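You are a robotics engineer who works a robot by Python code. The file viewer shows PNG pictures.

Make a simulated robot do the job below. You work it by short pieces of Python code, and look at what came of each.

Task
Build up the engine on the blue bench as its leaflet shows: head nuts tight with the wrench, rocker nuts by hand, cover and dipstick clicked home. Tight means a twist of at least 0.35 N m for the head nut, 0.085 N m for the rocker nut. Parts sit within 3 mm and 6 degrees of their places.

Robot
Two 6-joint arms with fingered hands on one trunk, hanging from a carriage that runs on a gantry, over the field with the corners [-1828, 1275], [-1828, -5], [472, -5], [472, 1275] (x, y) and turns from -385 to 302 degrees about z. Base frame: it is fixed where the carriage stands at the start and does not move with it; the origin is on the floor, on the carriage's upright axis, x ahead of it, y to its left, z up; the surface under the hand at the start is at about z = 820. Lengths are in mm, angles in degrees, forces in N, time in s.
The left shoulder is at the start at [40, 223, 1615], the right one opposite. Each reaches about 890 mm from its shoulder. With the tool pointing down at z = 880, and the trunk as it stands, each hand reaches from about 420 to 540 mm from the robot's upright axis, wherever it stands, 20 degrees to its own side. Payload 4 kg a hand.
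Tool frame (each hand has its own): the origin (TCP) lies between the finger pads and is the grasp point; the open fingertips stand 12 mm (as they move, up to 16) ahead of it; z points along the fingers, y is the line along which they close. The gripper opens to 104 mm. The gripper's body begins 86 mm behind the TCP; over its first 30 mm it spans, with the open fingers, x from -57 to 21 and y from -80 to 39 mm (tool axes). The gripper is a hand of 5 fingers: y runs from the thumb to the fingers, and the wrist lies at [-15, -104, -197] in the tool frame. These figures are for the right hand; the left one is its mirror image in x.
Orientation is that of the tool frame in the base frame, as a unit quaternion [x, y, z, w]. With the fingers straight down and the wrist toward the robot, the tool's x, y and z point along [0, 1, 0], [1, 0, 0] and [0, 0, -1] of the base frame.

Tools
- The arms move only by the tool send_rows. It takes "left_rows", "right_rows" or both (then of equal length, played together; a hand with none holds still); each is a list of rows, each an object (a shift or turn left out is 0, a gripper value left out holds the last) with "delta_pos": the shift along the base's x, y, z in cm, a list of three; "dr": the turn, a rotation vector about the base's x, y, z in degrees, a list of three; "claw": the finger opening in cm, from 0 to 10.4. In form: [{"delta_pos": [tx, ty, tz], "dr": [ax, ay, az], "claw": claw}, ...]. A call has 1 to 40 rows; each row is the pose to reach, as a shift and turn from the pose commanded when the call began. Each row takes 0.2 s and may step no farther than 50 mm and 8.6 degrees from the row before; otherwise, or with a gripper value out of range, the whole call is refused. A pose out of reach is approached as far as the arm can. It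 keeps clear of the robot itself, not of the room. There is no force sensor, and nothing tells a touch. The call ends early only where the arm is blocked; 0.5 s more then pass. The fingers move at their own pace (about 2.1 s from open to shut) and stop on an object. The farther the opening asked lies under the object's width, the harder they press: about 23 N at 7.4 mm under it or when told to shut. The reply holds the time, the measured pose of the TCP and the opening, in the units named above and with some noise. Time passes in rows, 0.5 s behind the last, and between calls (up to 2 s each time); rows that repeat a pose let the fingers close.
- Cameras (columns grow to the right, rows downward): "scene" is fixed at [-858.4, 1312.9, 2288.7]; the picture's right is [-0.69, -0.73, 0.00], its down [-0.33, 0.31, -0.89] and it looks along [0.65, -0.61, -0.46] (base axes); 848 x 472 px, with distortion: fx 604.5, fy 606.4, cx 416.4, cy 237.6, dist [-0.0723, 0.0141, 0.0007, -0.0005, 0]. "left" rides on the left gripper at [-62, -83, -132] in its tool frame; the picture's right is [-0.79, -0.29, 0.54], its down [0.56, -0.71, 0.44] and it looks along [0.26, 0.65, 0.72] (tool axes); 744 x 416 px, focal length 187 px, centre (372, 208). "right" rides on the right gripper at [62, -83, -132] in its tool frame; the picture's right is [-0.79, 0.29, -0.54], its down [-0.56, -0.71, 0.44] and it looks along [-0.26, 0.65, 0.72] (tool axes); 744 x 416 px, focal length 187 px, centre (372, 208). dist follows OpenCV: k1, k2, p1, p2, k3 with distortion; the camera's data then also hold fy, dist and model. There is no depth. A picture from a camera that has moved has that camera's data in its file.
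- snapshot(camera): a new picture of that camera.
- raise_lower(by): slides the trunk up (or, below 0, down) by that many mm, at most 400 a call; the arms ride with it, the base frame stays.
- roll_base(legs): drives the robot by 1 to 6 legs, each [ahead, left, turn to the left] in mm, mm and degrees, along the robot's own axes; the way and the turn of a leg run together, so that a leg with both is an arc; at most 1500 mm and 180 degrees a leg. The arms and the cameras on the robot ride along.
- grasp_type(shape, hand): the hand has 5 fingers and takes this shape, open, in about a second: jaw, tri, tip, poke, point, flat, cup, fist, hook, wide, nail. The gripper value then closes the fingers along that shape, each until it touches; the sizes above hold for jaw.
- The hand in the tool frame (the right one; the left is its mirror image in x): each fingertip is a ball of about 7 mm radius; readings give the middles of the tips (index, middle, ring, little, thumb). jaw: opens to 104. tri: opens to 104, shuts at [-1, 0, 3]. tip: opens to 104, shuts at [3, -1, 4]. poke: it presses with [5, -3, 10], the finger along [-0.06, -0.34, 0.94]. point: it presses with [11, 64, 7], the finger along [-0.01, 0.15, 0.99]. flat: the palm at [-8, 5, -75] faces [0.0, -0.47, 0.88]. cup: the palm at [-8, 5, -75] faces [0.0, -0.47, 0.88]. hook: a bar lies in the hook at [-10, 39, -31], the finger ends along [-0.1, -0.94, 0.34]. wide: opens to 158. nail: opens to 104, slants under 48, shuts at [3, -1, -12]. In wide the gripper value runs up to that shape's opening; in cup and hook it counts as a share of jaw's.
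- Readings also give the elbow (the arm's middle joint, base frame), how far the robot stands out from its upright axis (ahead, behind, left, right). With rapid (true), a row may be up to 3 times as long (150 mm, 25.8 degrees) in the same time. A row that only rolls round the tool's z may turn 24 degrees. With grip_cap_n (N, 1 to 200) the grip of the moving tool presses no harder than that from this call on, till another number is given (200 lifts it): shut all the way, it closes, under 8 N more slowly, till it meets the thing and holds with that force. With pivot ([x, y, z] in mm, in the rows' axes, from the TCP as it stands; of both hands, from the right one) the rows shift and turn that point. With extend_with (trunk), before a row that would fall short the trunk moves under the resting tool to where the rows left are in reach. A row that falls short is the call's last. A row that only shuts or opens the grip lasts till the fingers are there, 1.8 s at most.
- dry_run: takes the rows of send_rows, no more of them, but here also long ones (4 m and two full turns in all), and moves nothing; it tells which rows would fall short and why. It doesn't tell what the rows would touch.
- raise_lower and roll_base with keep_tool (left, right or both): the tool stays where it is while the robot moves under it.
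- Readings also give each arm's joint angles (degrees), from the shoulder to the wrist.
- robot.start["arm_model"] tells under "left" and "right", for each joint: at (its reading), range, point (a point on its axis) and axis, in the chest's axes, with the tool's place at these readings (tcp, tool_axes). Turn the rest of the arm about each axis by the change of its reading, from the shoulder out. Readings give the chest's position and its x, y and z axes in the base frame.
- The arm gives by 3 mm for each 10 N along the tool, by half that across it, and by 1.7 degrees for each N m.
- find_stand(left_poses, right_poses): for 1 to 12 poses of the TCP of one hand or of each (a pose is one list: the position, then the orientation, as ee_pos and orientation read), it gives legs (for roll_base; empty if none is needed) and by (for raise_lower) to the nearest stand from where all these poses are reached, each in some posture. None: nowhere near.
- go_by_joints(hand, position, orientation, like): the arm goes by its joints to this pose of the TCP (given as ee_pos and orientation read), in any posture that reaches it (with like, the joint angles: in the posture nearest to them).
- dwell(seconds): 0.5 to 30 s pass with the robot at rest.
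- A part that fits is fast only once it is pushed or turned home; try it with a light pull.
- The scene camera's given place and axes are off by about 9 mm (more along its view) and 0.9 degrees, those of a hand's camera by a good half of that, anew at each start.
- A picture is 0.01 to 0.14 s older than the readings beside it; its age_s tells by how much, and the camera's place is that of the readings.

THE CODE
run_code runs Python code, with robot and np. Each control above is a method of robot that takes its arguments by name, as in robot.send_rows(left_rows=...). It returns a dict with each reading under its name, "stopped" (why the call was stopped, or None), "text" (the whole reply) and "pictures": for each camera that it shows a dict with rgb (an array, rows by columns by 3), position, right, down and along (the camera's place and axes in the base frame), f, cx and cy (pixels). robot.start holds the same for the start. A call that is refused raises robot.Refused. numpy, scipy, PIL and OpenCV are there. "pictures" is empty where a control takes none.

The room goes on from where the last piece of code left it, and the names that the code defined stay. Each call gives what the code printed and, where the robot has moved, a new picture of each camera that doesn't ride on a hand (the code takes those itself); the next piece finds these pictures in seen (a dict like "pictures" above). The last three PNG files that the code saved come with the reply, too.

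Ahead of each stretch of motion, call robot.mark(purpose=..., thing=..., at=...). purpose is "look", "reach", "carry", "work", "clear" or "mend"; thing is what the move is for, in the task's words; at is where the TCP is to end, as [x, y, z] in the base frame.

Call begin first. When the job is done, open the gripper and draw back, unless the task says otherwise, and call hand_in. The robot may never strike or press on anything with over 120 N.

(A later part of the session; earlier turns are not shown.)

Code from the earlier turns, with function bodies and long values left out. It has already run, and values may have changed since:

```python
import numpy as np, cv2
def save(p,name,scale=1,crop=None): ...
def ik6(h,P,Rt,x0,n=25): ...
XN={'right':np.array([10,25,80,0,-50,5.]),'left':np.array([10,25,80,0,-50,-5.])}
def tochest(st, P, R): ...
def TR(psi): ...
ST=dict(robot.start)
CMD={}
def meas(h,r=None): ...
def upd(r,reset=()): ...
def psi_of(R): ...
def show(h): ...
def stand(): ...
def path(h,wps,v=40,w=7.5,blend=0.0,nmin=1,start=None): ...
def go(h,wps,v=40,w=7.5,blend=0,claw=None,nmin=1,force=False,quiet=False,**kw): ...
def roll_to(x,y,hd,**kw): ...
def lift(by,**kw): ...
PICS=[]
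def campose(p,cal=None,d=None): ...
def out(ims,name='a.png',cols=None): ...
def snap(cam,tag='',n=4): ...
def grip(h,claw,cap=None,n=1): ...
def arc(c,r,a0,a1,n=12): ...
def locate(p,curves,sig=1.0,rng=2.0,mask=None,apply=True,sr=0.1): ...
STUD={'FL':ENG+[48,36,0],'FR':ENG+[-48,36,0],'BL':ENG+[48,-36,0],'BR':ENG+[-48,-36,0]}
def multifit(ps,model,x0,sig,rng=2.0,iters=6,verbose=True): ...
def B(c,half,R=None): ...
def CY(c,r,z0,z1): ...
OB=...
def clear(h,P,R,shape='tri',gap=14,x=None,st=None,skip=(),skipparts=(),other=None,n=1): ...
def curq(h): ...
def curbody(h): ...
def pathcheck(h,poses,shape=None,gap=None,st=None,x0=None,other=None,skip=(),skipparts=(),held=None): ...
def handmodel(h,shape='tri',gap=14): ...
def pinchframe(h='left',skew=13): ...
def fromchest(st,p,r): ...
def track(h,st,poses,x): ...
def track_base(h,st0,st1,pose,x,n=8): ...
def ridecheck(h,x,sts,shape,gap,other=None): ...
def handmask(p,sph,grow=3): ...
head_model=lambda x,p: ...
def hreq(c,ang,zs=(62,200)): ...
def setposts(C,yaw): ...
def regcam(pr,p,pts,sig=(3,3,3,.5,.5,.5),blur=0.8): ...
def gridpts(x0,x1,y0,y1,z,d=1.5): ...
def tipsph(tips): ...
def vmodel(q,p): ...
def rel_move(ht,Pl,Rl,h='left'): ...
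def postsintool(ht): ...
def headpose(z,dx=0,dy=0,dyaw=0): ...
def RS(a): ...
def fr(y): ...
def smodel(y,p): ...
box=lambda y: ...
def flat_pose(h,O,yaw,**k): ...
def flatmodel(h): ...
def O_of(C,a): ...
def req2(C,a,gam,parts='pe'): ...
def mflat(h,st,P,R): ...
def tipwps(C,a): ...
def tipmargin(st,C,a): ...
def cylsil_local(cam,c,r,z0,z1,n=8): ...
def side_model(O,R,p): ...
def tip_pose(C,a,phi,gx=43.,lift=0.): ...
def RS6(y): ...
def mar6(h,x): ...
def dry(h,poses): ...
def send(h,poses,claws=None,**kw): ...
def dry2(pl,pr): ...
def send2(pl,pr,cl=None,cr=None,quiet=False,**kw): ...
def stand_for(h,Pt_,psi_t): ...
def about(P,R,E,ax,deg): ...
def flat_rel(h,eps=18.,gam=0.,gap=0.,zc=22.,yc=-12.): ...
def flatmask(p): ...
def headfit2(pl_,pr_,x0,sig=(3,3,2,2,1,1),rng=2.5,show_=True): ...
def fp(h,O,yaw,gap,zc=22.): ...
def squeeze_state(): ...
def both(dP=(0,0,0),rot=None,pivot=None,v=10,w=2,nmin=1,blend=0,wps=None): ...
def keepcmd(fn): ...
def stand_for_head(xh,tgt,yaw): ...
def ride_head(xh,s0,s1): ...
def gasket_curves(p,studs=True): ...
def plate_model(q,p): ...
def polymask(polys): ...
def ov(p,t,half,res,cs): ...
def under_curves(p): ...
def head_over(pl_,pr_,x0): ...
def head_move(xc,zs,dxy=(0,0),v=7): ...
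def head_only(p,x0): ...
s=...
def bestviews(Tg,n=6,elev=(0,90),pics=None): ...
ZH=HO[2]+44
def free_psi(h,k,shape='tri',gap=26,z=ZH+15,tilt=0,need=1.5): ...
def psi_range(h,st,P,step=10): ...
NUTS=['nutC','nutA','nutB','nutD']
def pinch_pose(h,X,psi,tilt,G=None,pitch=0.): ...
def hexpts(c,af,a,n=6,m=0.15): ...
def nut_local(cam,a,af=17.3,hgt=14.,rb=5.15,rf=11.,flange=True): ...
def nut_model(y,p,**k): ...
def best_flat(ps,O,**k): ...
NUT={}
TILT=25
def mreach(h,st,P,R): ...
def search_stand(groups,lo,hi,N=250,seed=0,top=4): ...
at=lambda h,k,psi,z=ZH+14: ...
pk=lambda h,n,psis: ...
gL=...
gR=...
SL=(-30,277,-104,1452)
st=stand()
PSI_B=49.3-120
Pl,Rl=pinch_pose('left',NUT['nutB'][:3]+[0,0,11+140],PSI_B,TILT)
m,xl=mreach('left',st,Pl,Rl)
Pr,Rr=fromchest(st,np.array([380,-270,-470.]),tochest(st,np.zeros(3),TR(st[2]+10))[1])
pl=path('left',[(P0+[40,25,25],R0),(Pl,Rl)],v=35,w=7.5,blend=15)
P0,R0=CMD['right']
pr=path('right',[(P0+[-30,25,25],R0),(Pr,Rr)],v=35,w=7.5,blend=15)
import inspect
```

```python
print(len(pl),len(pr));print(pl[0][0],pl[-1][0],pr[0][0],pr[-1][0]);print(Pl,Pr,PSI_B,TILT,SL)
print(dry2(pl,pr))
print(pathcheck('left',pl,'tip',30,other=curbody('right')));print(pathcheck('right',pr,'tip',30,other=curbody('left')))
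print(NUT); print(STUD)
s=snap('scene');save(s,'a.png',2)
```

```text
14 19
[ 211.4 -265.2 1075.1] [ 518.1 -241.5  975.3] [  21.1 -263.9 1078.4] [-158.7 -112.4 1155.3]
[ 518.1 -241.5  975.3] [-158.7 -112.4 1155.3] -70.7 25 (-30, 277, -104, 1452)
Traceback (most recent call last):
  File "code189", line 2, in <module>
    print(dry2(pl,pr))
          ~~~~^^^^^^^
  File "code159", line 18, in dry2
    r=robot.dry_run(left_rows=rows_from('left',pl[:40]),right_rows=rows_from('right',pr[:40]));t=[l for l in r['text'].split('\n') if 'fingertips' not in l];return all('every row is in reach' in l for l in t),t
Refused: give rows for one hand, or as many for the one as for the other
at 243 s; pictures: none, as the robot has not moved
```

```python
pl2=pl+[pl[-1]]*(len(pr)-len(pl))
print(dry2(pl2,pr))
print(pathcheck('left',pl,'tip',30,other=curbody('right')));print(pathcheck('right',pr,'tip',30,other=curbody('left')))
print(NUT); print(STUD)
s=snap('scene');save(s,'a.png',2)
```

```text
(True, ['every row is in reach'])
{'margin': 12.8, 'clear': (63.5, 'studBL', 'indextip', 0), 'jump': 10, 'n': 14, 'x': array([  7.7,  17.8,  60.3,  29.9, -31.6,  24.6])}
{'margin': 10.8, 'clear': (66.4, 'studBR', 'indextip', 0), 'jump': 11, 'n': 19, 'x': array([-16.3,   5.3, 124.9,   9.7, -71.7,  -6.8])}
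{'nutC': array([ 344.2, -309.4,  823.3,   14.8]), 'nutA': array([ 489.5, -180.9,  822.3,   33.8]), 'nutB': array([ 513.9, -242.6,  822.5,   49.3]), 'nutD': array([ 585. , -198.2,  823.2,    5. ])}
{'FL': array([ 164.1, -201.4,  934. ]), 'FR': array([  68.1, -201.4,  934. ]), 'BL': array([ 164.1, -273.4,  934. ]), 'BR': array([  68.1, -273.4,  934. ])}
at 243 s; pictures: scene, a.png
```

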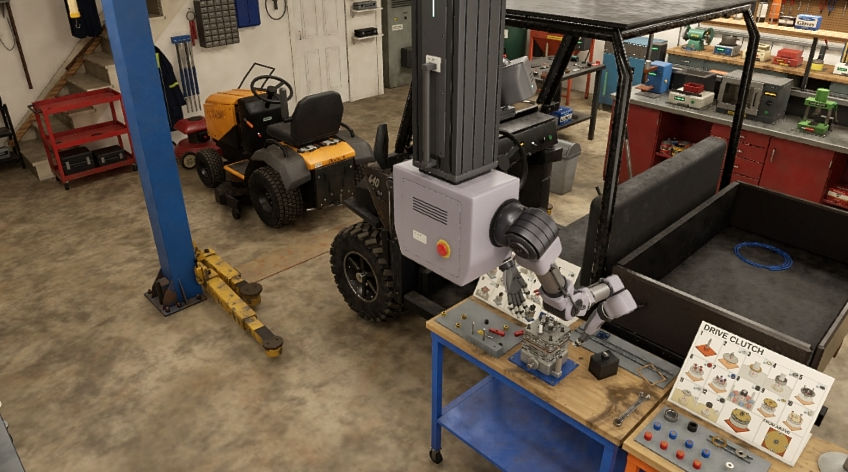

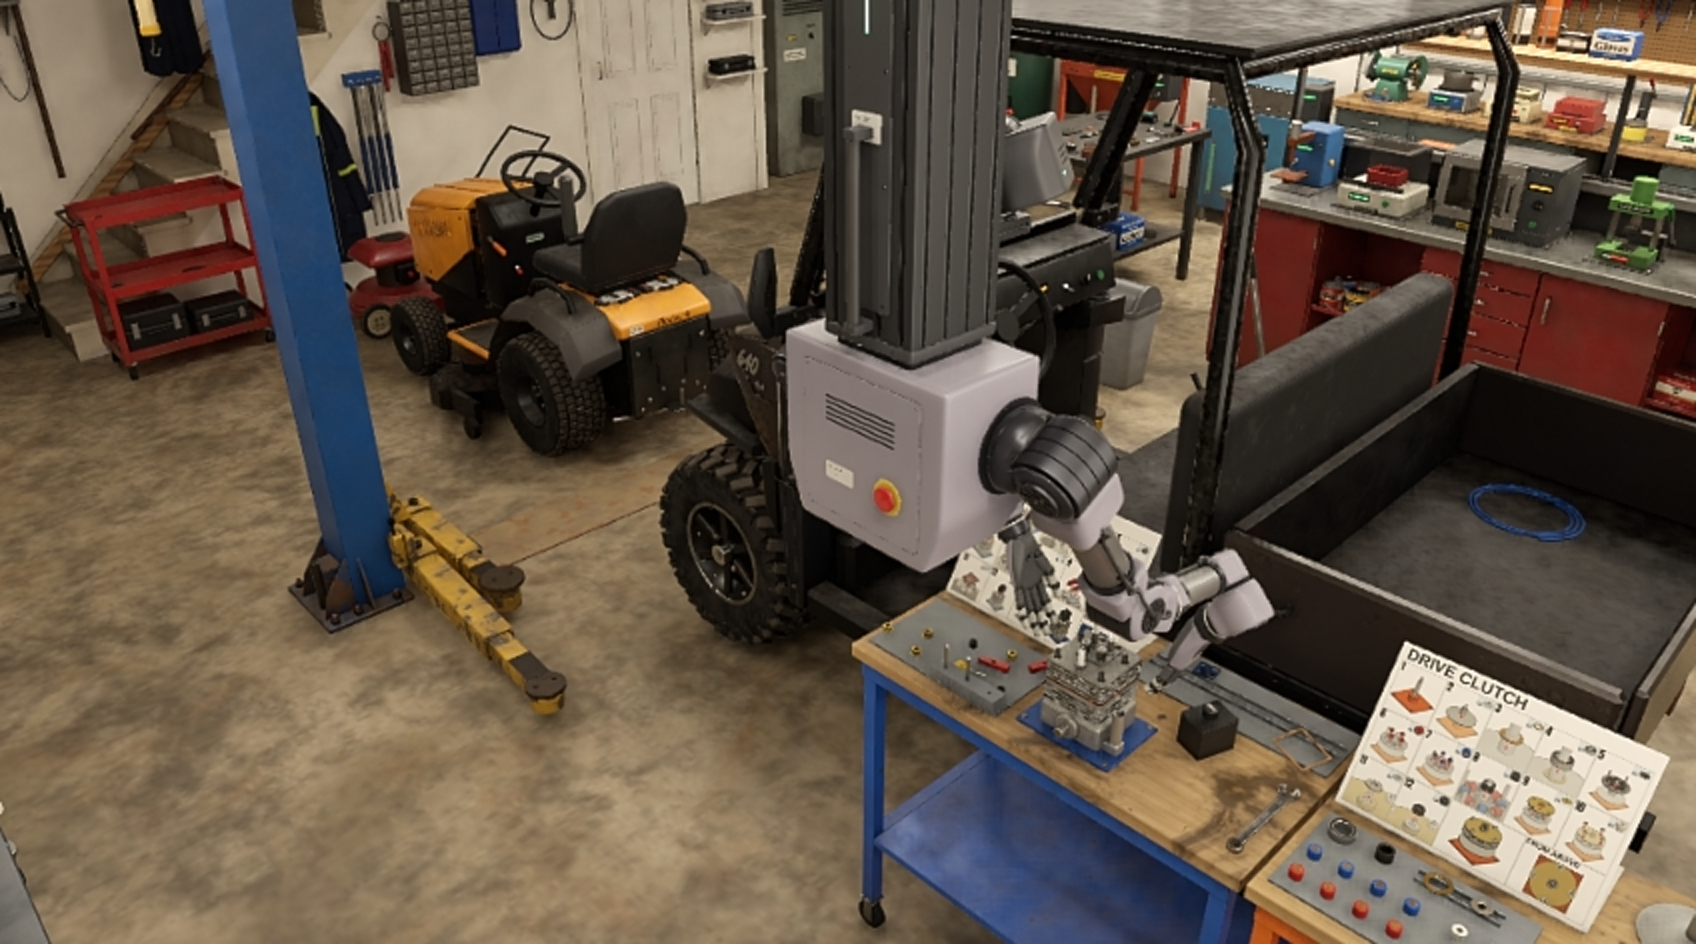

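```python
robot.mark(purpose='reach',thing='head nut',at=[float(v) for v in NUT['nutB'][:3]+[0,0,15]])
upd(robot.grasp_type(shape='tip',hand='left'));upd(robot.grasp_type(shape='tip',hand='right'))
send2(pl,pr,cl=34,cr=34)
lift(1452-stand()[3],keep_tool='left');print(ST.get('stopped'),meas('left')[0])
roll_to(-30,277,-104,keep_tool='left');print(ST.get('stopped'));CMD['left']=meas('left');show('left');show('right')
L100=snap('left');save(L100,'a.png',2)
```

```text
left t 249.2 P [ 519.7 -241.   978.3] err [1.6 0.5 3. ] rerr [ 0.1 -0.3  0.2] psi -57.5 tilt 24.6 gap 34.1 q [  7.1  18.   61.5  28.7 -32.2  26. ]
right t 249.2 P [-158.7 -111.7 1157.5] err [-0.   0.7  2.2] rerr [ 0.4 -0.1  0.2] psi -80.7 tilt 0.4 gap 34.6 q [-16.    5.2 125.3   9.7 -72.7  -6.9]
stand [ 117.6  264.1  -91.  1450.8]
None [ 519.6 -240.5  978.3]
stand [ -29.4  276.5 -104.  1451.7]
None
left t 256.2 P [ 519.2 -240.4  977.6] err [0. 0. 0.] rerr [0. 0. 0.] psi -57.9 tilt 25.1 gap 34.1 q [-34.3  69.7  84.4  58.7 -15.9  60.5]
right t 256.2 P [-382.6  -28.3  984.7] err [0. 0. 0.] rerr [0. 0. 0.] psi -94.0 tilt 0.3 gap 34.6 q [-16.    5.1 125.2   9.6 -72.7  -6.9]
at 256 s; pictures: scene, a.png
```

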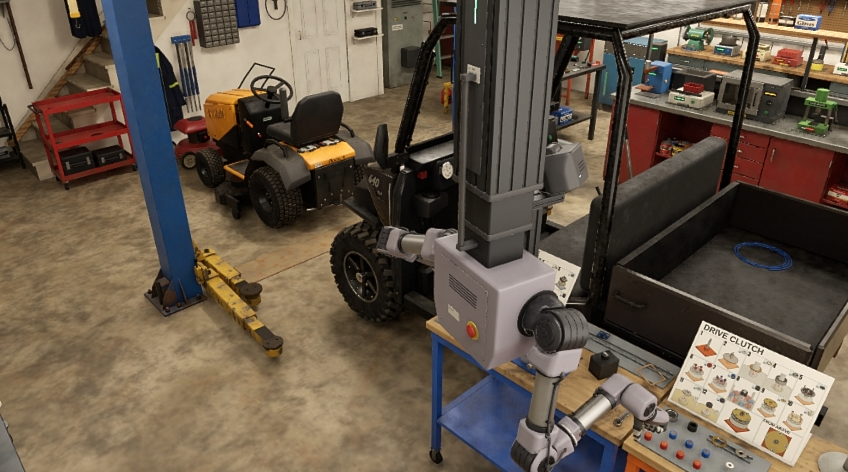

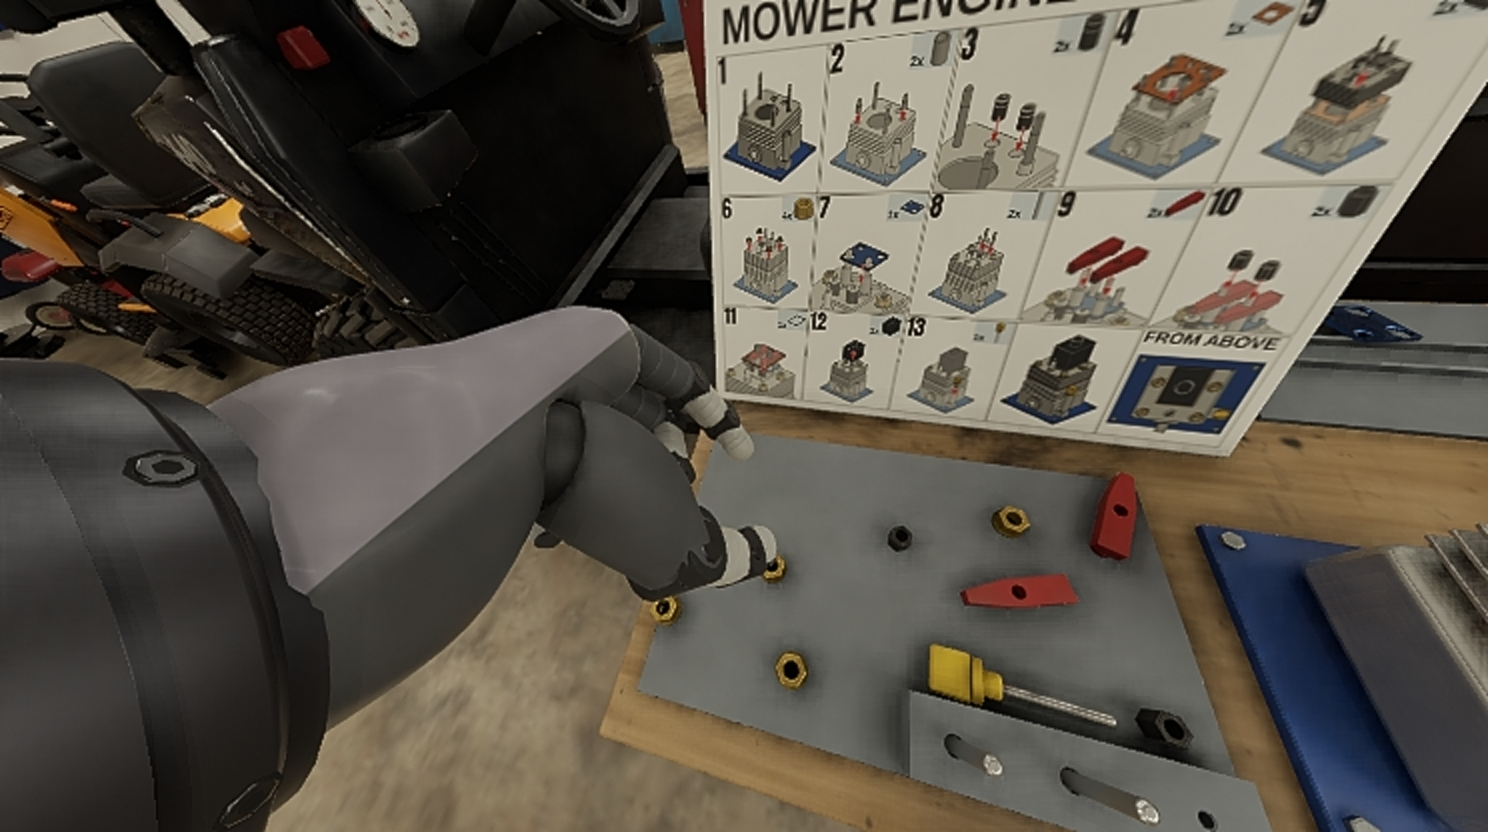

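```python
p=L100
save(p,'a.png',7,crop=(355,90,520,215))
save(p,'b.png',6,crop=(500,85,705,225))
ims=[]
for k in ['nutB','nutD','nutA','nutC']:
    y=NUT[k];ims.append(ov(p,y[:3]+[0,0,7],22,0.11,nut_model(y,p)))
out(ims,'c.png',4)
```

```text
at 256 s; pictures: a.png, b.png, c.png
```

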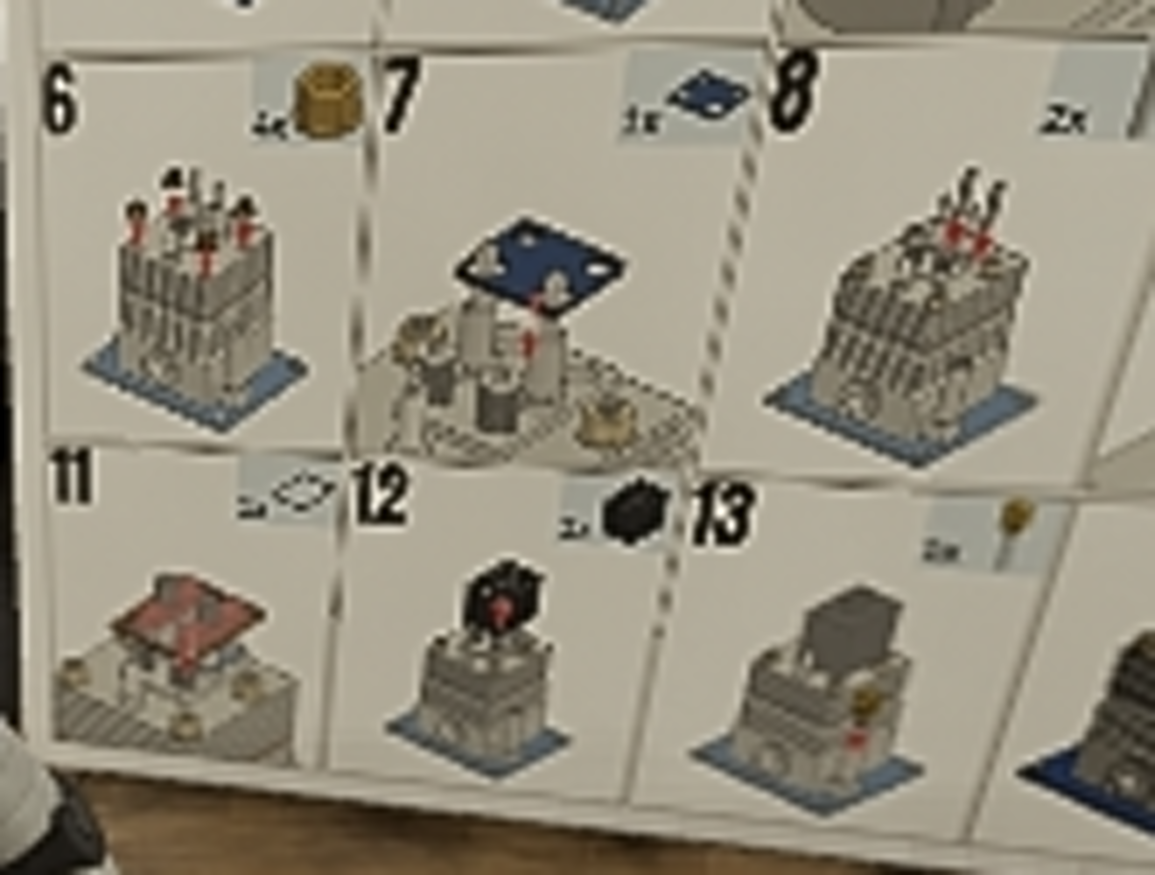

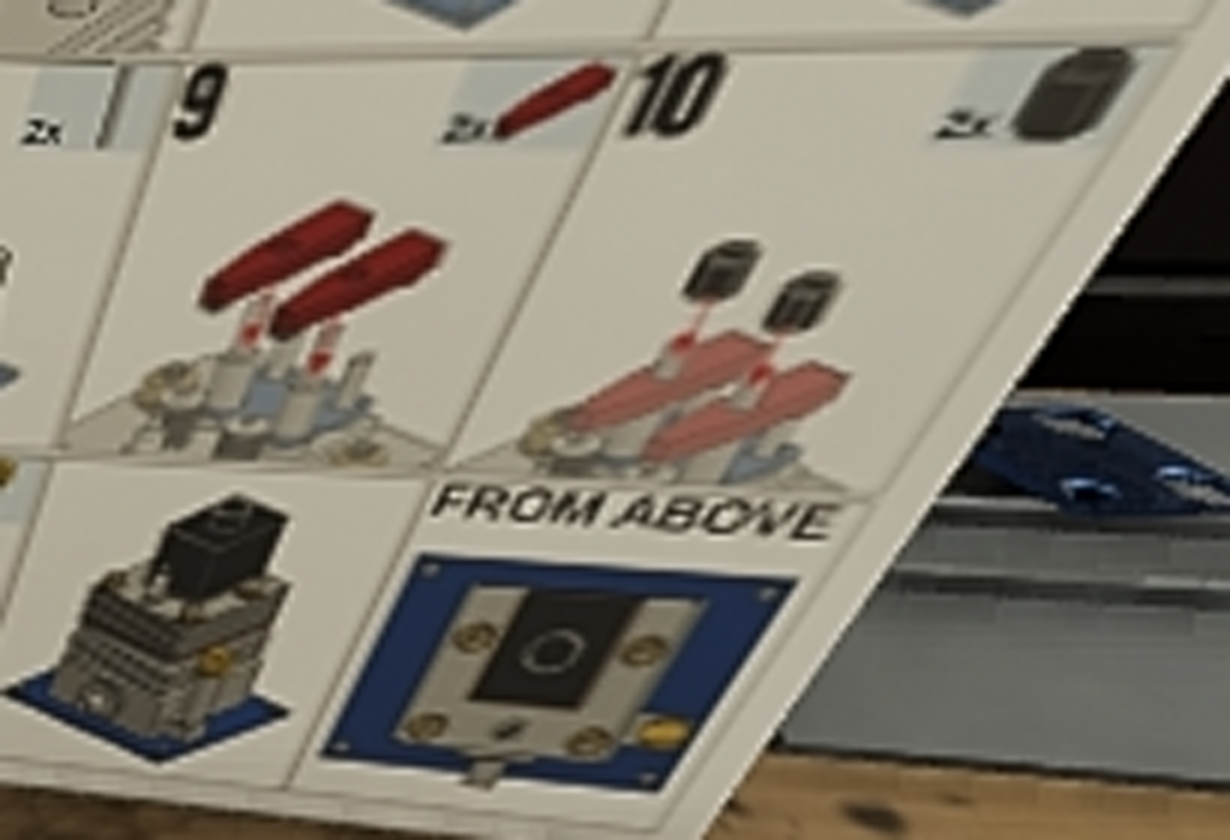

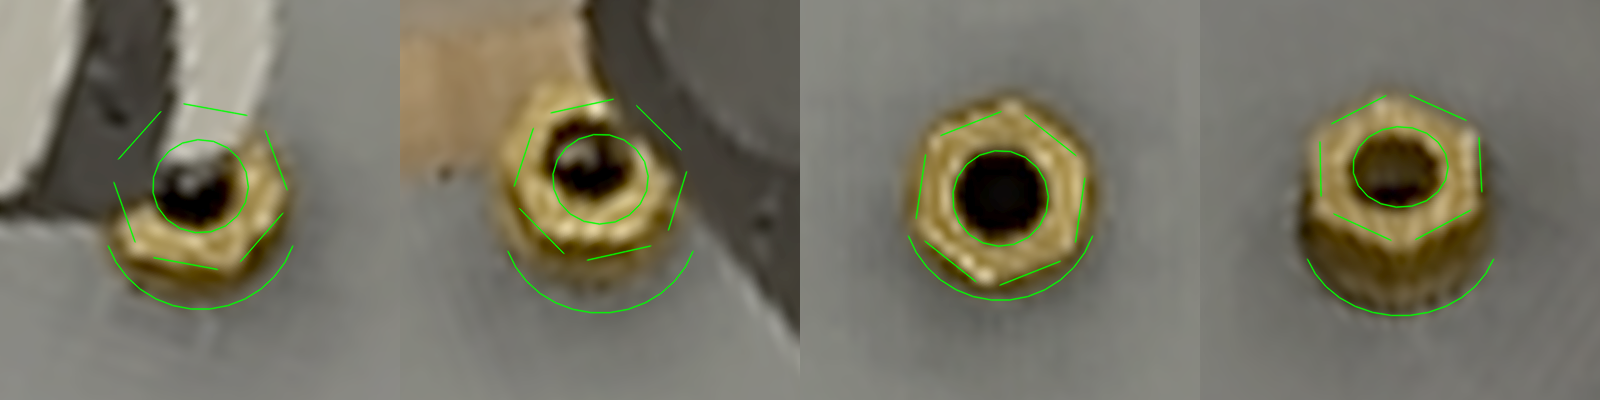

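```python
y=NUT['nutB'];Xg=np.array([y[0],y[1],823+11.5])
Pg,Rg=pinch_pose('left',Xg,PSI_B,TILT)
ps_=path('left',[(Pg+[0,0,18],Rg)],v=35)
print(pathcheck('left',ps_,'tip',34,skip=('nutB',)))
print(clear('left',Pg,Rg,'tip',34,x=curq('left'),st=stand(),skip=('nutB',),n=4))
send('left',ps_,[32]*len(ps_));show('left')
L101=snap('left');p=L101
save(p,'a.png',2)
ims=[]
for k in ['nutB','nutD','nutA']:
    y=NUT[k];ims.append(ov(p,y[:3]+[0,0,7],26,0.11,nut_model(y,p)))
out(ims,'c.png',3);print(np.array(ST['left_fingertips']))
```

```text
{'margin': 36.7, 'clear': (20.5, 'tray', 'indextip', 4), 'jump': 12, 'n': 5, 'x': array([ -5.2,  46.3,  56.4,  73.2, -26.2,  13.3])}
[(2.5, 'tray', 'indextip'), (5.5, 'table', 'indextip'), (13.7, 'nutD', 'little'), (20.2, 'nutA', 'thumb')]
left t 257.7 P [ 519.  -241.2  853.4] err [ 0.9  0.3 -0.9] rerr [-0.1  0.2 -0.2] psi -57.9 tilt 25.2 gap 32.6 q [ -4.7  46.3  55.6  74.7 -26.5  11.4]
[[ -7.6  21.3   4.1]
 [  9.7  -4.5 -46.8]
 [ 26.   -6.6 -56.1]
 [ 42.1  -8.9 -61.5]
 [  0.6 -23.6   2.4]]
at 258 s; pictures: scene, a.png, c.png
```

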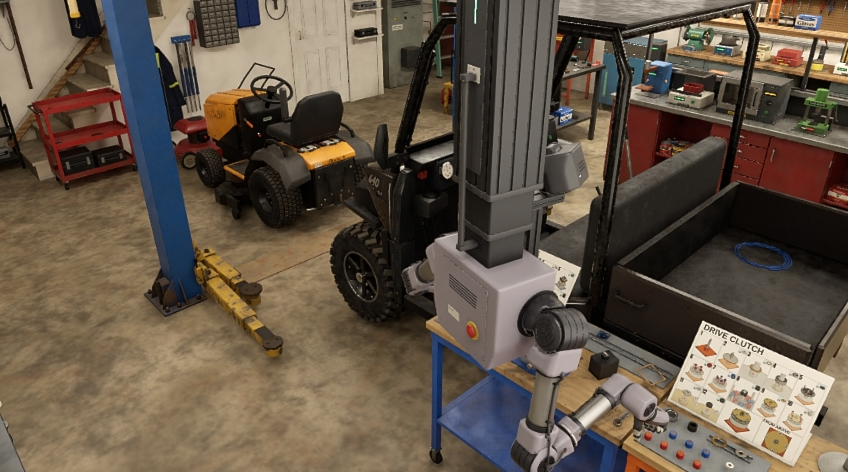

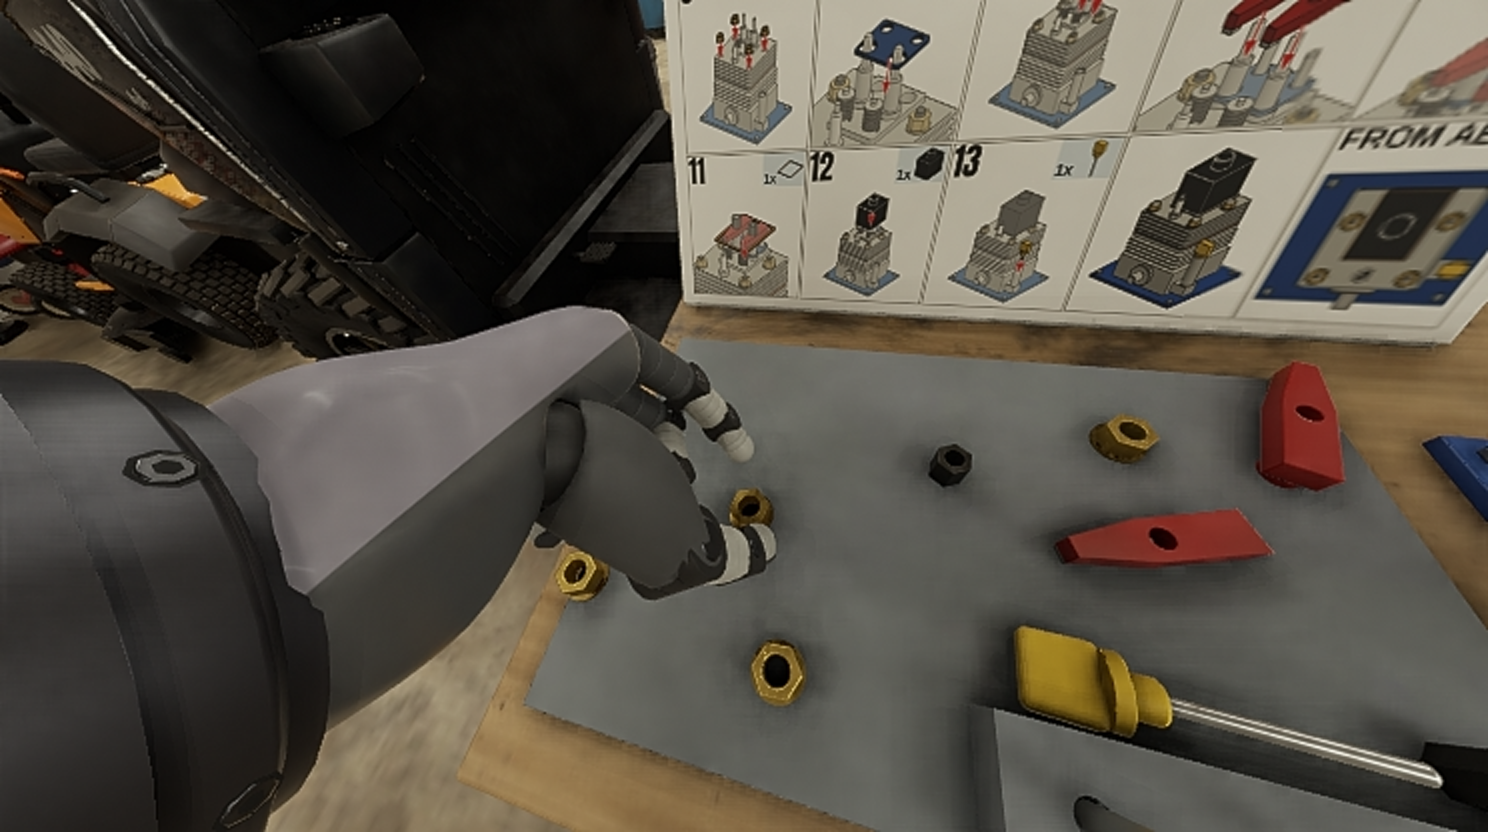

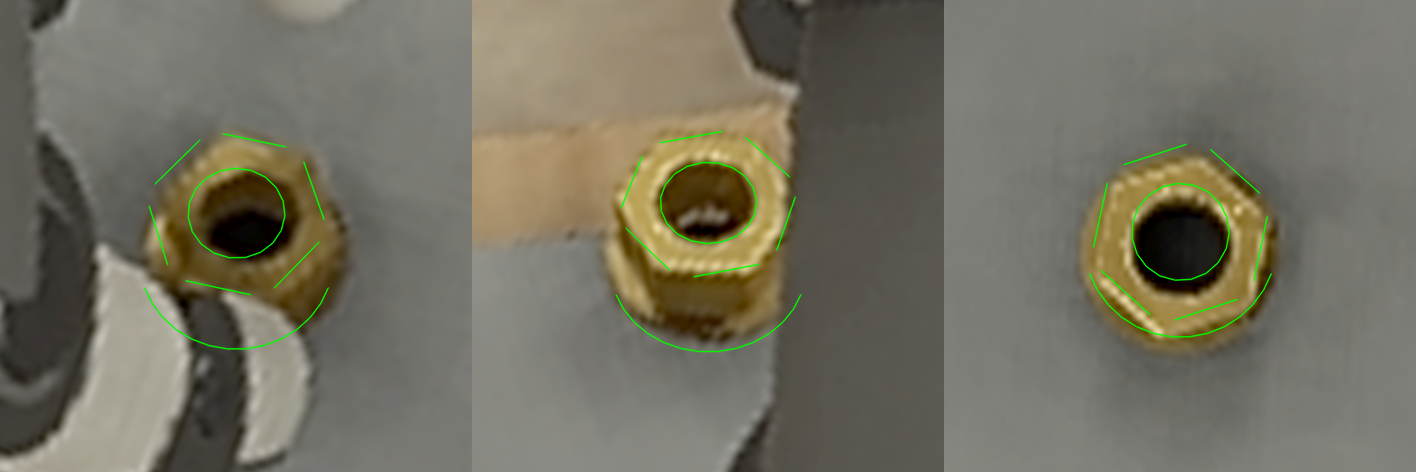

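```python
p=L101
p['mask']=handmask(p,handmodel('left','tip',32)[0],1)
res={}
for k,x0 in [('nutB',[513,-241.5,823,49.3]),('nutA',[489.3,-179.5,823,33.8]),('nutD',[585,-198.2,823,5]),('nutC',[344.2,-309.4,823,14.8])]:
    res[k]=multifit([p],lambda y,p:nut_model(y,p),x0,[2,2,0.2,4],rng=1.5)
ims=[]
for k in res:
    y=res[k];ims.append(ov(p,y[:3]+[0,0,7],20,0.1,nut_model(y,p)))
out(ims,'c.png',4)
```

```text
fit [ 513.  -241.5  823.    49.3] sd [2.  2.  0.2 4. ] med [-1]
fit [ 488.26 -180.62  822.95   33.66] sd [0.09 0.13 0.2  1.66] med [0.23]
fit [ 585.  -198.2  823.     5. ] sd [2.  2.  0.2 4. ] med [-1]
fit [ 342.58 -309.93  822.98   14.87] sd [0.17 0.16 0.2  1.46] med [0.11]
at 258 s; pictures: c.png
```

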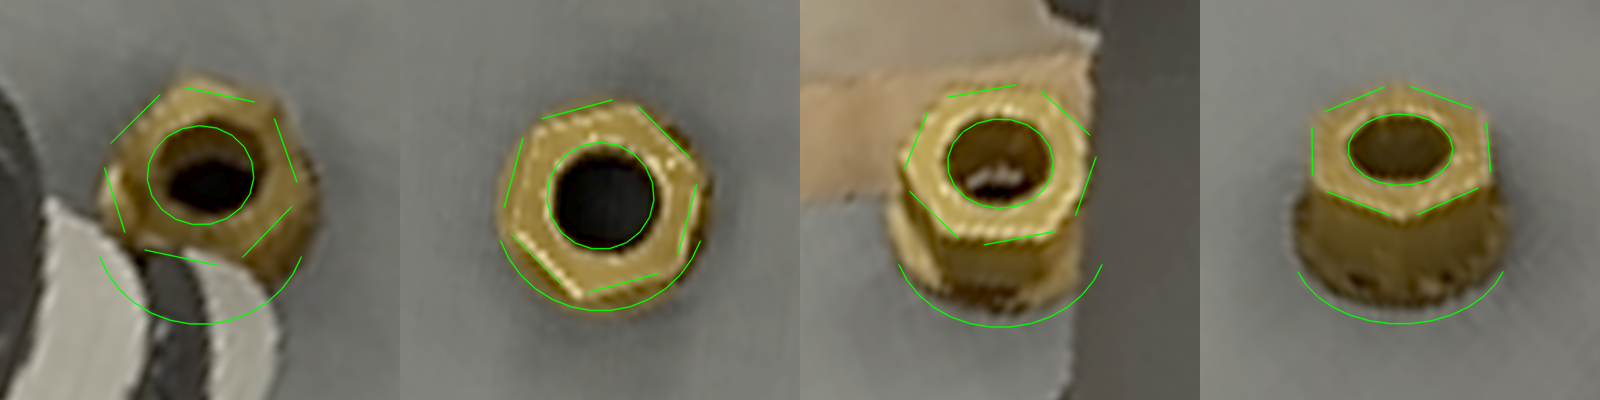

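```python
p=L101;p['mask']=None;L100['mask']=None
def nm2(y,p):
    cs=[]
    for i in range(2):
        O=np.array([y[3*i],y[3*i+1],y[6]]);cs+=[(O+c,0) for c in nut_local(p['position']-O,y[3*i+2],af=y[7],hgt=y[8],rb=y[9],rf=y[10])]
    return cs
yy=multifit([L101],nm2,[488.3,-180.6,33.7,342.6,-309.9,14.9,823,17.3,13,5.15,10.7],[2,2,3,2,2,3,0.1,0.5,1,0.3,0.5],rng=1.5)
ims=[ov(p,[yy[3*i],yy[3*i+1],830],20,0.1,nm2(yy,p)) for i in range(2)]
kw=dict(af=yy[7],hgt=yy[8],rb=yy[9],rf=yy[10])
def nmB(y,p):
    cs=nut_model(y,p,flange=False,**kw);return [c for c in cs if (c[0].mean(0)-y[:3])[:2]@(p['position']-y[:3])[:2]/np.linalg.norm((p['position']-y[:3])[:2])<6]
yB=multifit([p],nmB,[512.8,-242.2,823,49.3],[2,2,0.1,4],rng=1.5)
yD=multifit([p],lambda y,p:nut_model(y,p,flange=False,**kw),[585.3,-198.6,823,5],[2,2,0.1,4],rng=1.2)
ims+=[ov(p,y[:3]+[0,0,7],20,0.1,nut_model(y,p,**kw)) for y in (yB,yD)]
out(ims,'c.png',4)
```

```text
fit [ 487.97 -181.37   33.98  342.3  -310.17   14.81  823.     17.2    13.57    5.26    9.82] sd [0.06 0.05 1.07 0.19 0.18 1.43 0.1  0.08 0.23 0.05 0.13] med [0.12]
fit [ 512.52 -242.95  823.     47.77] sd [0.08 0.1  0.1  1.81] med [0.17]
fit [ 585.61 -197.97  823.     -4.44] sd [0.1  0.07 0.1  1.74] med [0.14]
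at 258 s; pictures: c.png
```

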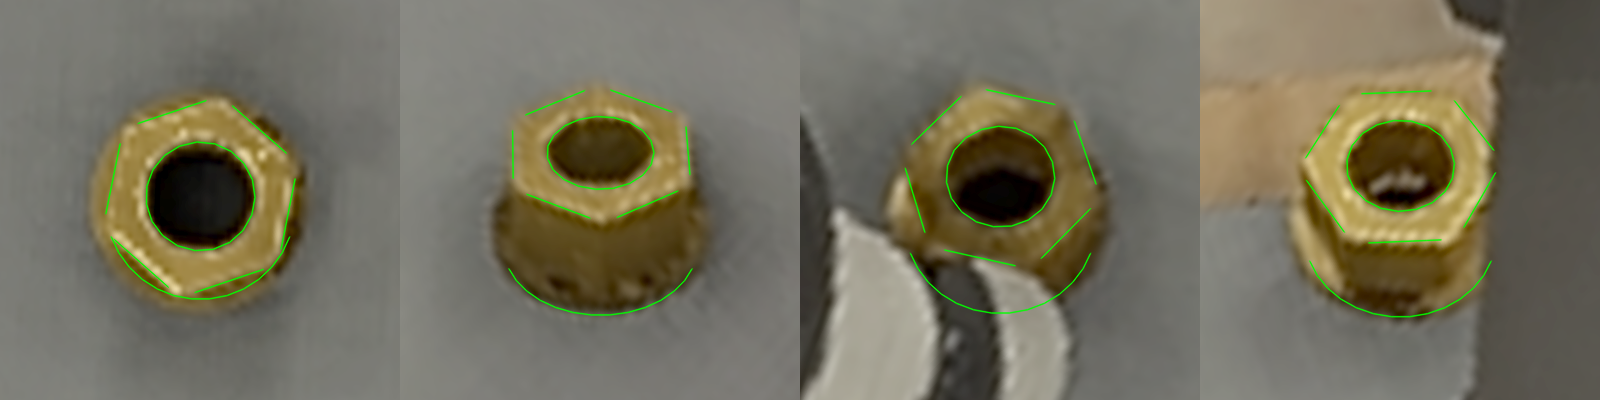

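```python
def nm3(y,p):
    cs=[]
    for i in range(2):
        O=np.array([y[3*i],y[3*i+1],y[6]]);cam=p['position']-O
        cs+=[(O+c,0) for c in nut_local(cam,y[3*i+2],af=y[7],hgt=y[8],rb=y[9],flange=False)]
        az=np.degrees(np.arctan2(cam[1],cam[0]))
        cs.append((O+(arc([0,0,0.5],y[10],az-95,az+95,24) if i==1 else arc([0,0,2],y[10],0,360,36)),0))
    return cs
yy=multifit([L101,L100],nm3,[488.0,-181.3,33.7,341.8,-311,14.9,823,17.3,12,5.15,11],[2,2,3,2,2,3,0.1,0.5,1,0.3,0.3],rng=1.0)
yy=multifit([L101],nm3,[488.0,-181.3,33.7,341.,-311.5,14.9,823,17.3,12,5.15,11],[2,2,3,2,2,3,0.1,0.5,1,0.3,0.3],rng=1.0)
ims=[ov(p,[yy[3*i],yy[3*i+1],830],16,0.05,nm3(yy,p)) for i in range(2)]
out(ims,'c.png',2)
```

```text
fit [ 488.04 -181.27   34.5   340.97 -311.33   14.81  822.98   17.35   11.97    5.32   11.15] sd [0.05 0.04 0.99 0.12 0.12 1.34 0.1  0.07 0.15 0.05 0.05] med [0.11 0.2 ]
fit [ 488.01 -181.34   34.08  341.11 -311.25   14.9   823.     17.34   12.09    5.29   11.07] sd [0.05 0.05 1.03 0.14 0.13 1.39 0.1  0.08 0.17 0.05 0.06] med [0.12]
at 258 s; pictures: c.png
```

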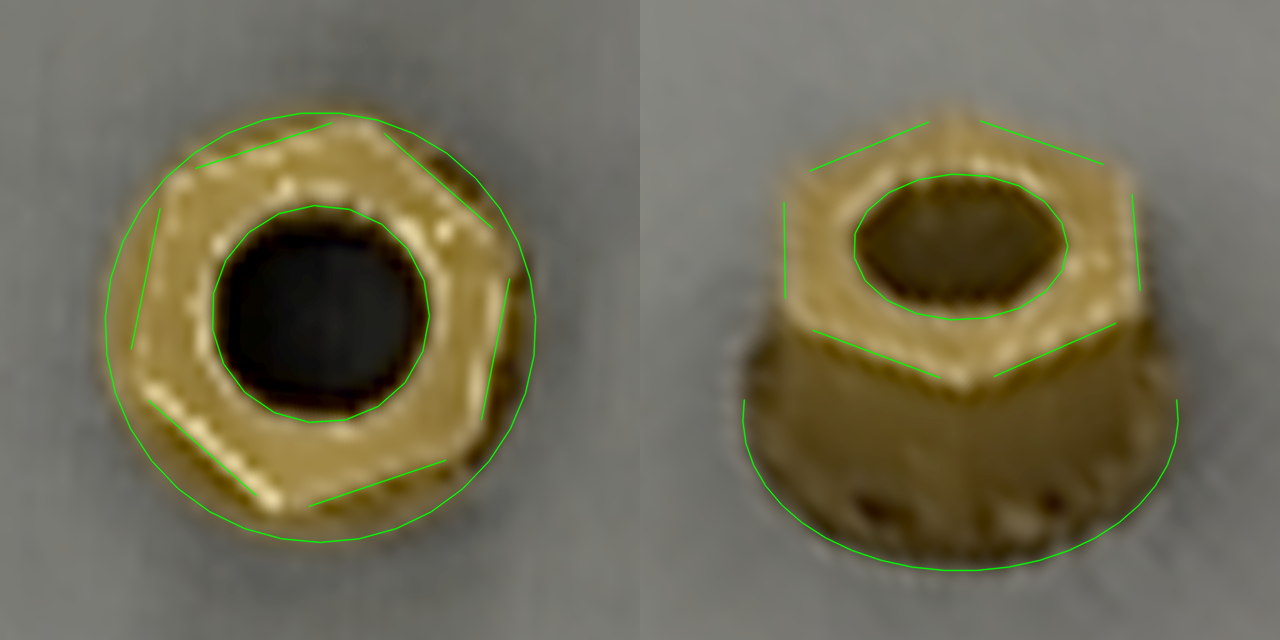

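```python
NK=dict(af=17.3,hgt=12.,rb=5.25,rf=11.05)
for k,x0 in [('nutC',[343,-310,824,14.9]),('nutA',[488.5,-181.2,824,34])]:
    print(k)
    multifit([L100,L101],lambda y,p:nut_model(y,p,**NK),x0,[3,3,3,3],rng=1.5)
    bv=bestviews(np.array(x0[:3]))
    print([(b if not isinstance(b,dict) else b['id']) for b in bv][:8])
```

```text
nutC
fit [ 346.56 -306.91  829.74   13.79] sd [0.25 0.22 0.35 1.6 ] med [0.34 0.37]
[(138, 12, 81, -178), (148, 20, 46, 38), (156, 11, 83, -176), (166, 19, 50, 38), (168, 13, 83, -175), (220, 139, 45, 43)]
nutA
fit [ 488.05 -181.3   823.41   34.15] sd [0.06 0.05 0.73 1.01] med [0.36 0.15]
[(128, 20, 73, -128), (148, 19, 75, -126), (168, 139, 86, -165), (171, 8, 68, 174), (171, 10, 68, 173), (227, 12, 35, -143)]
at 258 s; pictures: none, as the robot has not moved
```

```python
for k,x0,ids in [('nutC',[344,-309.5,825,14.9],[12,20,11,19,13]),('nutA',[489.3,-181,824,34],[20,19,8,10,12]),('nutB',[513.9,-242.6,824,49],None)]:
    ids=ids or [b[1] for b in bestviews(np.array(x0[:3]),8) if b[1]<100][:5]
    pp=[PICS[i] for i in ids]
    for q in pp: q['mask']=None
    y=multifit(pp,lambda y,p:nut_model(y,p,**NK),x0,[3,3,3,3],rng=1.5)
    if k=='nutC': ims=[ov(q,y[:3]+[0,0,6],18,0.12,nut_model(y,q,**NK)) for q in pp]
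    else: ims+=[ov(q,y[:3]+[0,0,6],18,0.12,nut_model(y,q,**NK)) for q in pp]
out(ims,'c.png',5)
```

```text
fit [ 344.29 -309.55  824.77   14.39] sd [0.02 0.03 0.04 0.53] med [0.49 0.22 0.15 0.26 0.2 ]
fit [ 489.26 -180.88  824.73   33.5 ] sd [0.04 0.03 0.08 0.58] med [0.21 0.28 0.18 0.4  0.28]
fit [ 513.91 -242.63  824.43   49.14] sd [0.08 0.05 0.18 0.74] med [0.11 0.19 0.21 0.32 0.1 ]
at 258 s; pictures: c.png
```

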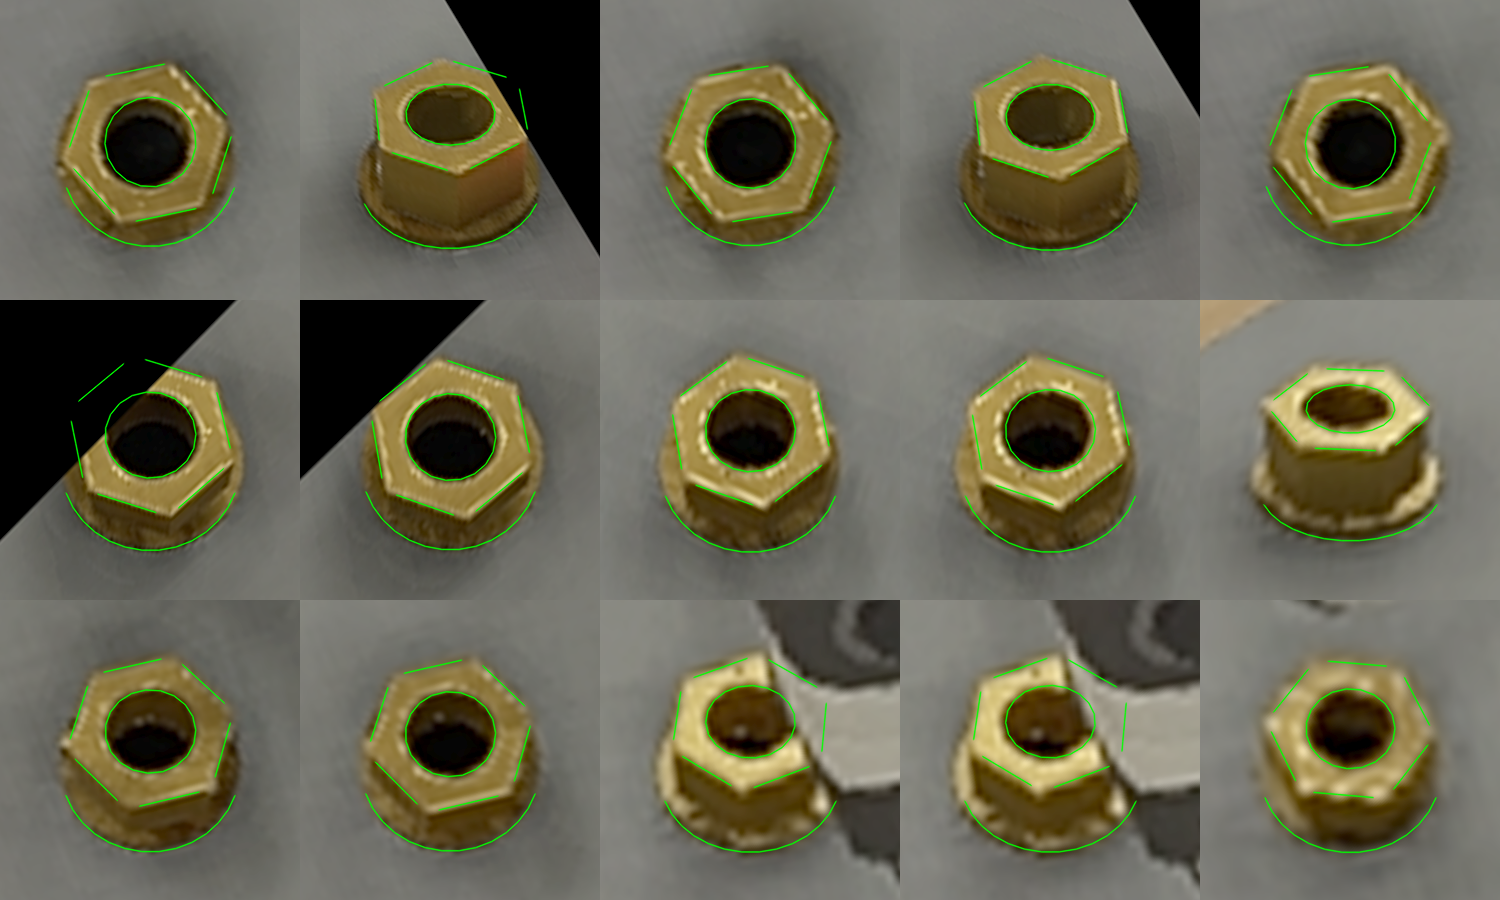

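```python
NUT['nutC']=np.array([344.3,-309.55,824.5,14.5]);NUT['nutA']=np.array([489.26,-180.9,824.5,33.6]);NUT['nutB']=np.array([513.9,-242.6,824.5,49.1])
p=L101
cv_=nut_model(NUT['nutC'],p,**NK)+nut_model(NUT['nutA'],p,**NK)
kw=NK
cv_+=nmB(NUT['nutB'],p)
p['d']=np.r_[1.2,0.5,-1.5,0,0,0];P_,R_=campose(p);p['position']=P_
Pt,Rt=locate(p,cv_,sig=1.5,rng=1.5,mask=np.ones((416,744),np.uint8)*255,sr=0.15)
print(p['d'])
yD=multifit([p],lambda y,p:nut_model(y,p,**NK),[586.5,-197.5,824.5,-4],[2,2,0.1,4],rng=1.2)
ims=[ov(p,y[:3]+[0,0,7],20,0.1,nut_model(y,p,**NK)) for y in (NUT['nutA'],NUT['nutC'],NUT['nutB'],yD)]
out(ims,'c.png',4)
```

```text
fit [-0.48 -0.22  1.42  0.05 -0.2   0.1 ] sd [0.27 0.39 0.25 0.13 0.08 0.02] n 181 / 190 med 0.11
tool by camera [ 518.2 -241.4  853.3] minus reading [-0.8 -0.2 -0.1] minus cmd [ 0.1  0.1 -1. ]
[ 0.7  0.3 -0.1  0.  -0.2  0.1]
fit [ 587.15 -197.44  824.5    -8.3 ] sd [0.1  0.07 0.1  1.54] med [0.15]
at 258 s; pictures: c.png
```

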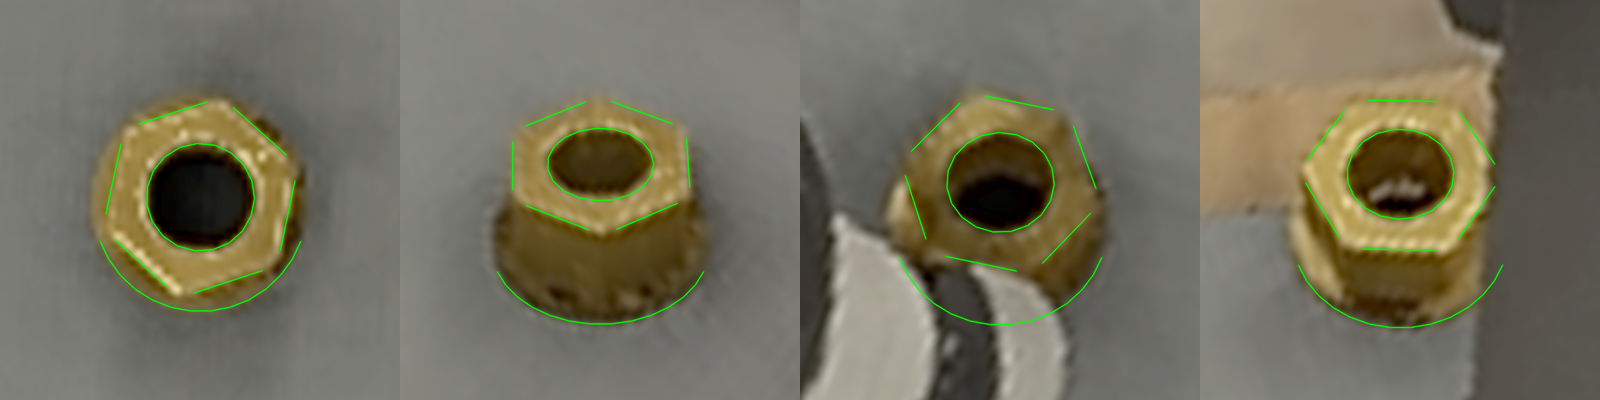

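```python
NUT['nutD']=np.array([587.15,-197.44,824.5,-8.3])
y=NUT['nutB'];Xg=np.array([y[0],y[1],824.5+9.2])
Pg,Rg=pinch_pose('left',Xg,PSI_B,TILT)
eL=Pt-L101['cmd'][0]
go('left',[(Pg-eL,Rg)],v=12,claw=26)
L102=snap('left');p=L102
Pt,Rt=locate(p,nut_model(NUT['nutC'],p,**NK)+nut_model(NUT['nutA'],p,**NK)+nut_model(NUT['nutB'],p,flange=False,**NK),sig=1.0,rng=1.5,mask=np.ones((416,744),np.uint8)*255,sr=0.15)
tp=np.array(ST['left_fingertips'])[[0,4]]@Rt.T+Pt;print(tp,tp.mean(0)-y[:3])
out([ov(p,y[:3]+[0,0,7],32,0.08,nut_model(y,p,**NK))],'c.png')
```

```text
left t 258.6 P [ 517.4 -241.8  837.4] err [-0.6 -0.3  0.8] rerr [-0.2  0.1 -0.1] psi -57.9 tilt 25.1 gap 23.8 q [ -0.2  44.4  48.9  78.7 -27.    3.1]
fit [ 1.88  0.47 -1.18 -0.04  0.4   0.09] sd [0.25 0.34 0.25 0.12 0.09 0.02] n 184 / 196 med 0.21
tool by camera [ 518.3 -242.1  835.1] minus reading [ 0.9 -0.3 -2.3] minus cmd [ 0.3 -0.6 -1.5]
[[ 519.9 -261.1  833.1]
 [ 506.1 -225.8  834.7]] [-0.9 -0.9  9.4]
at 259 s; pictures: scene, c.png
```

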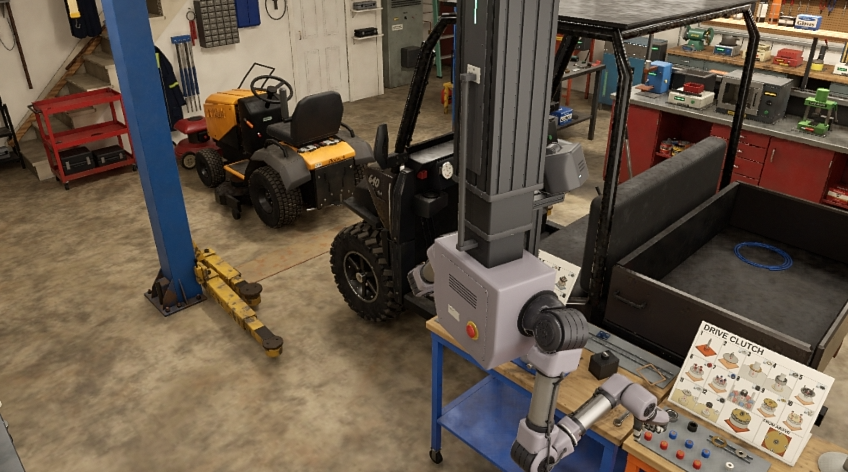

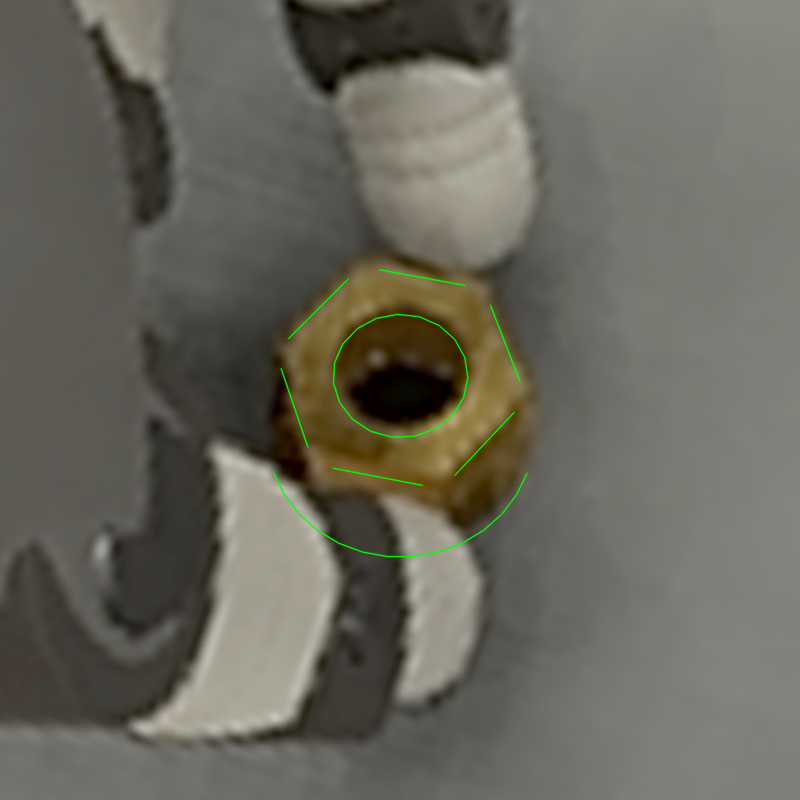

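```python
grip('left',0,cap=8,n=3)
L103=snap('left');p=L103;p['d']=L102['d'].copy();P_,R_=campose(p);p['position']=P_;p['right'],p['down'],p['along']=R_.T
show('left')
out([ov(p,y[:3]+[0,0,7],32,0.08,nut_model(y,p,**NK))],'c.png')
```

```text
gap 12.3 tips [[-6.8, 12.0, 4.0], [9.7, -3.6, -54.7], [-0.3, -13.3, 3.4]] t 260.3
left t 260.3 P [ 517.4 -241.9  837.8] err [-0.6 -0.4  1.2] rerr [-0.2  0.1 -0.1] psi -57.9 tilt 25.1 gap 12.3 q [ -0.3  44.4  49.1  78.3 -27.    3.5]
at 260 s; pictures: scene, c.png
```

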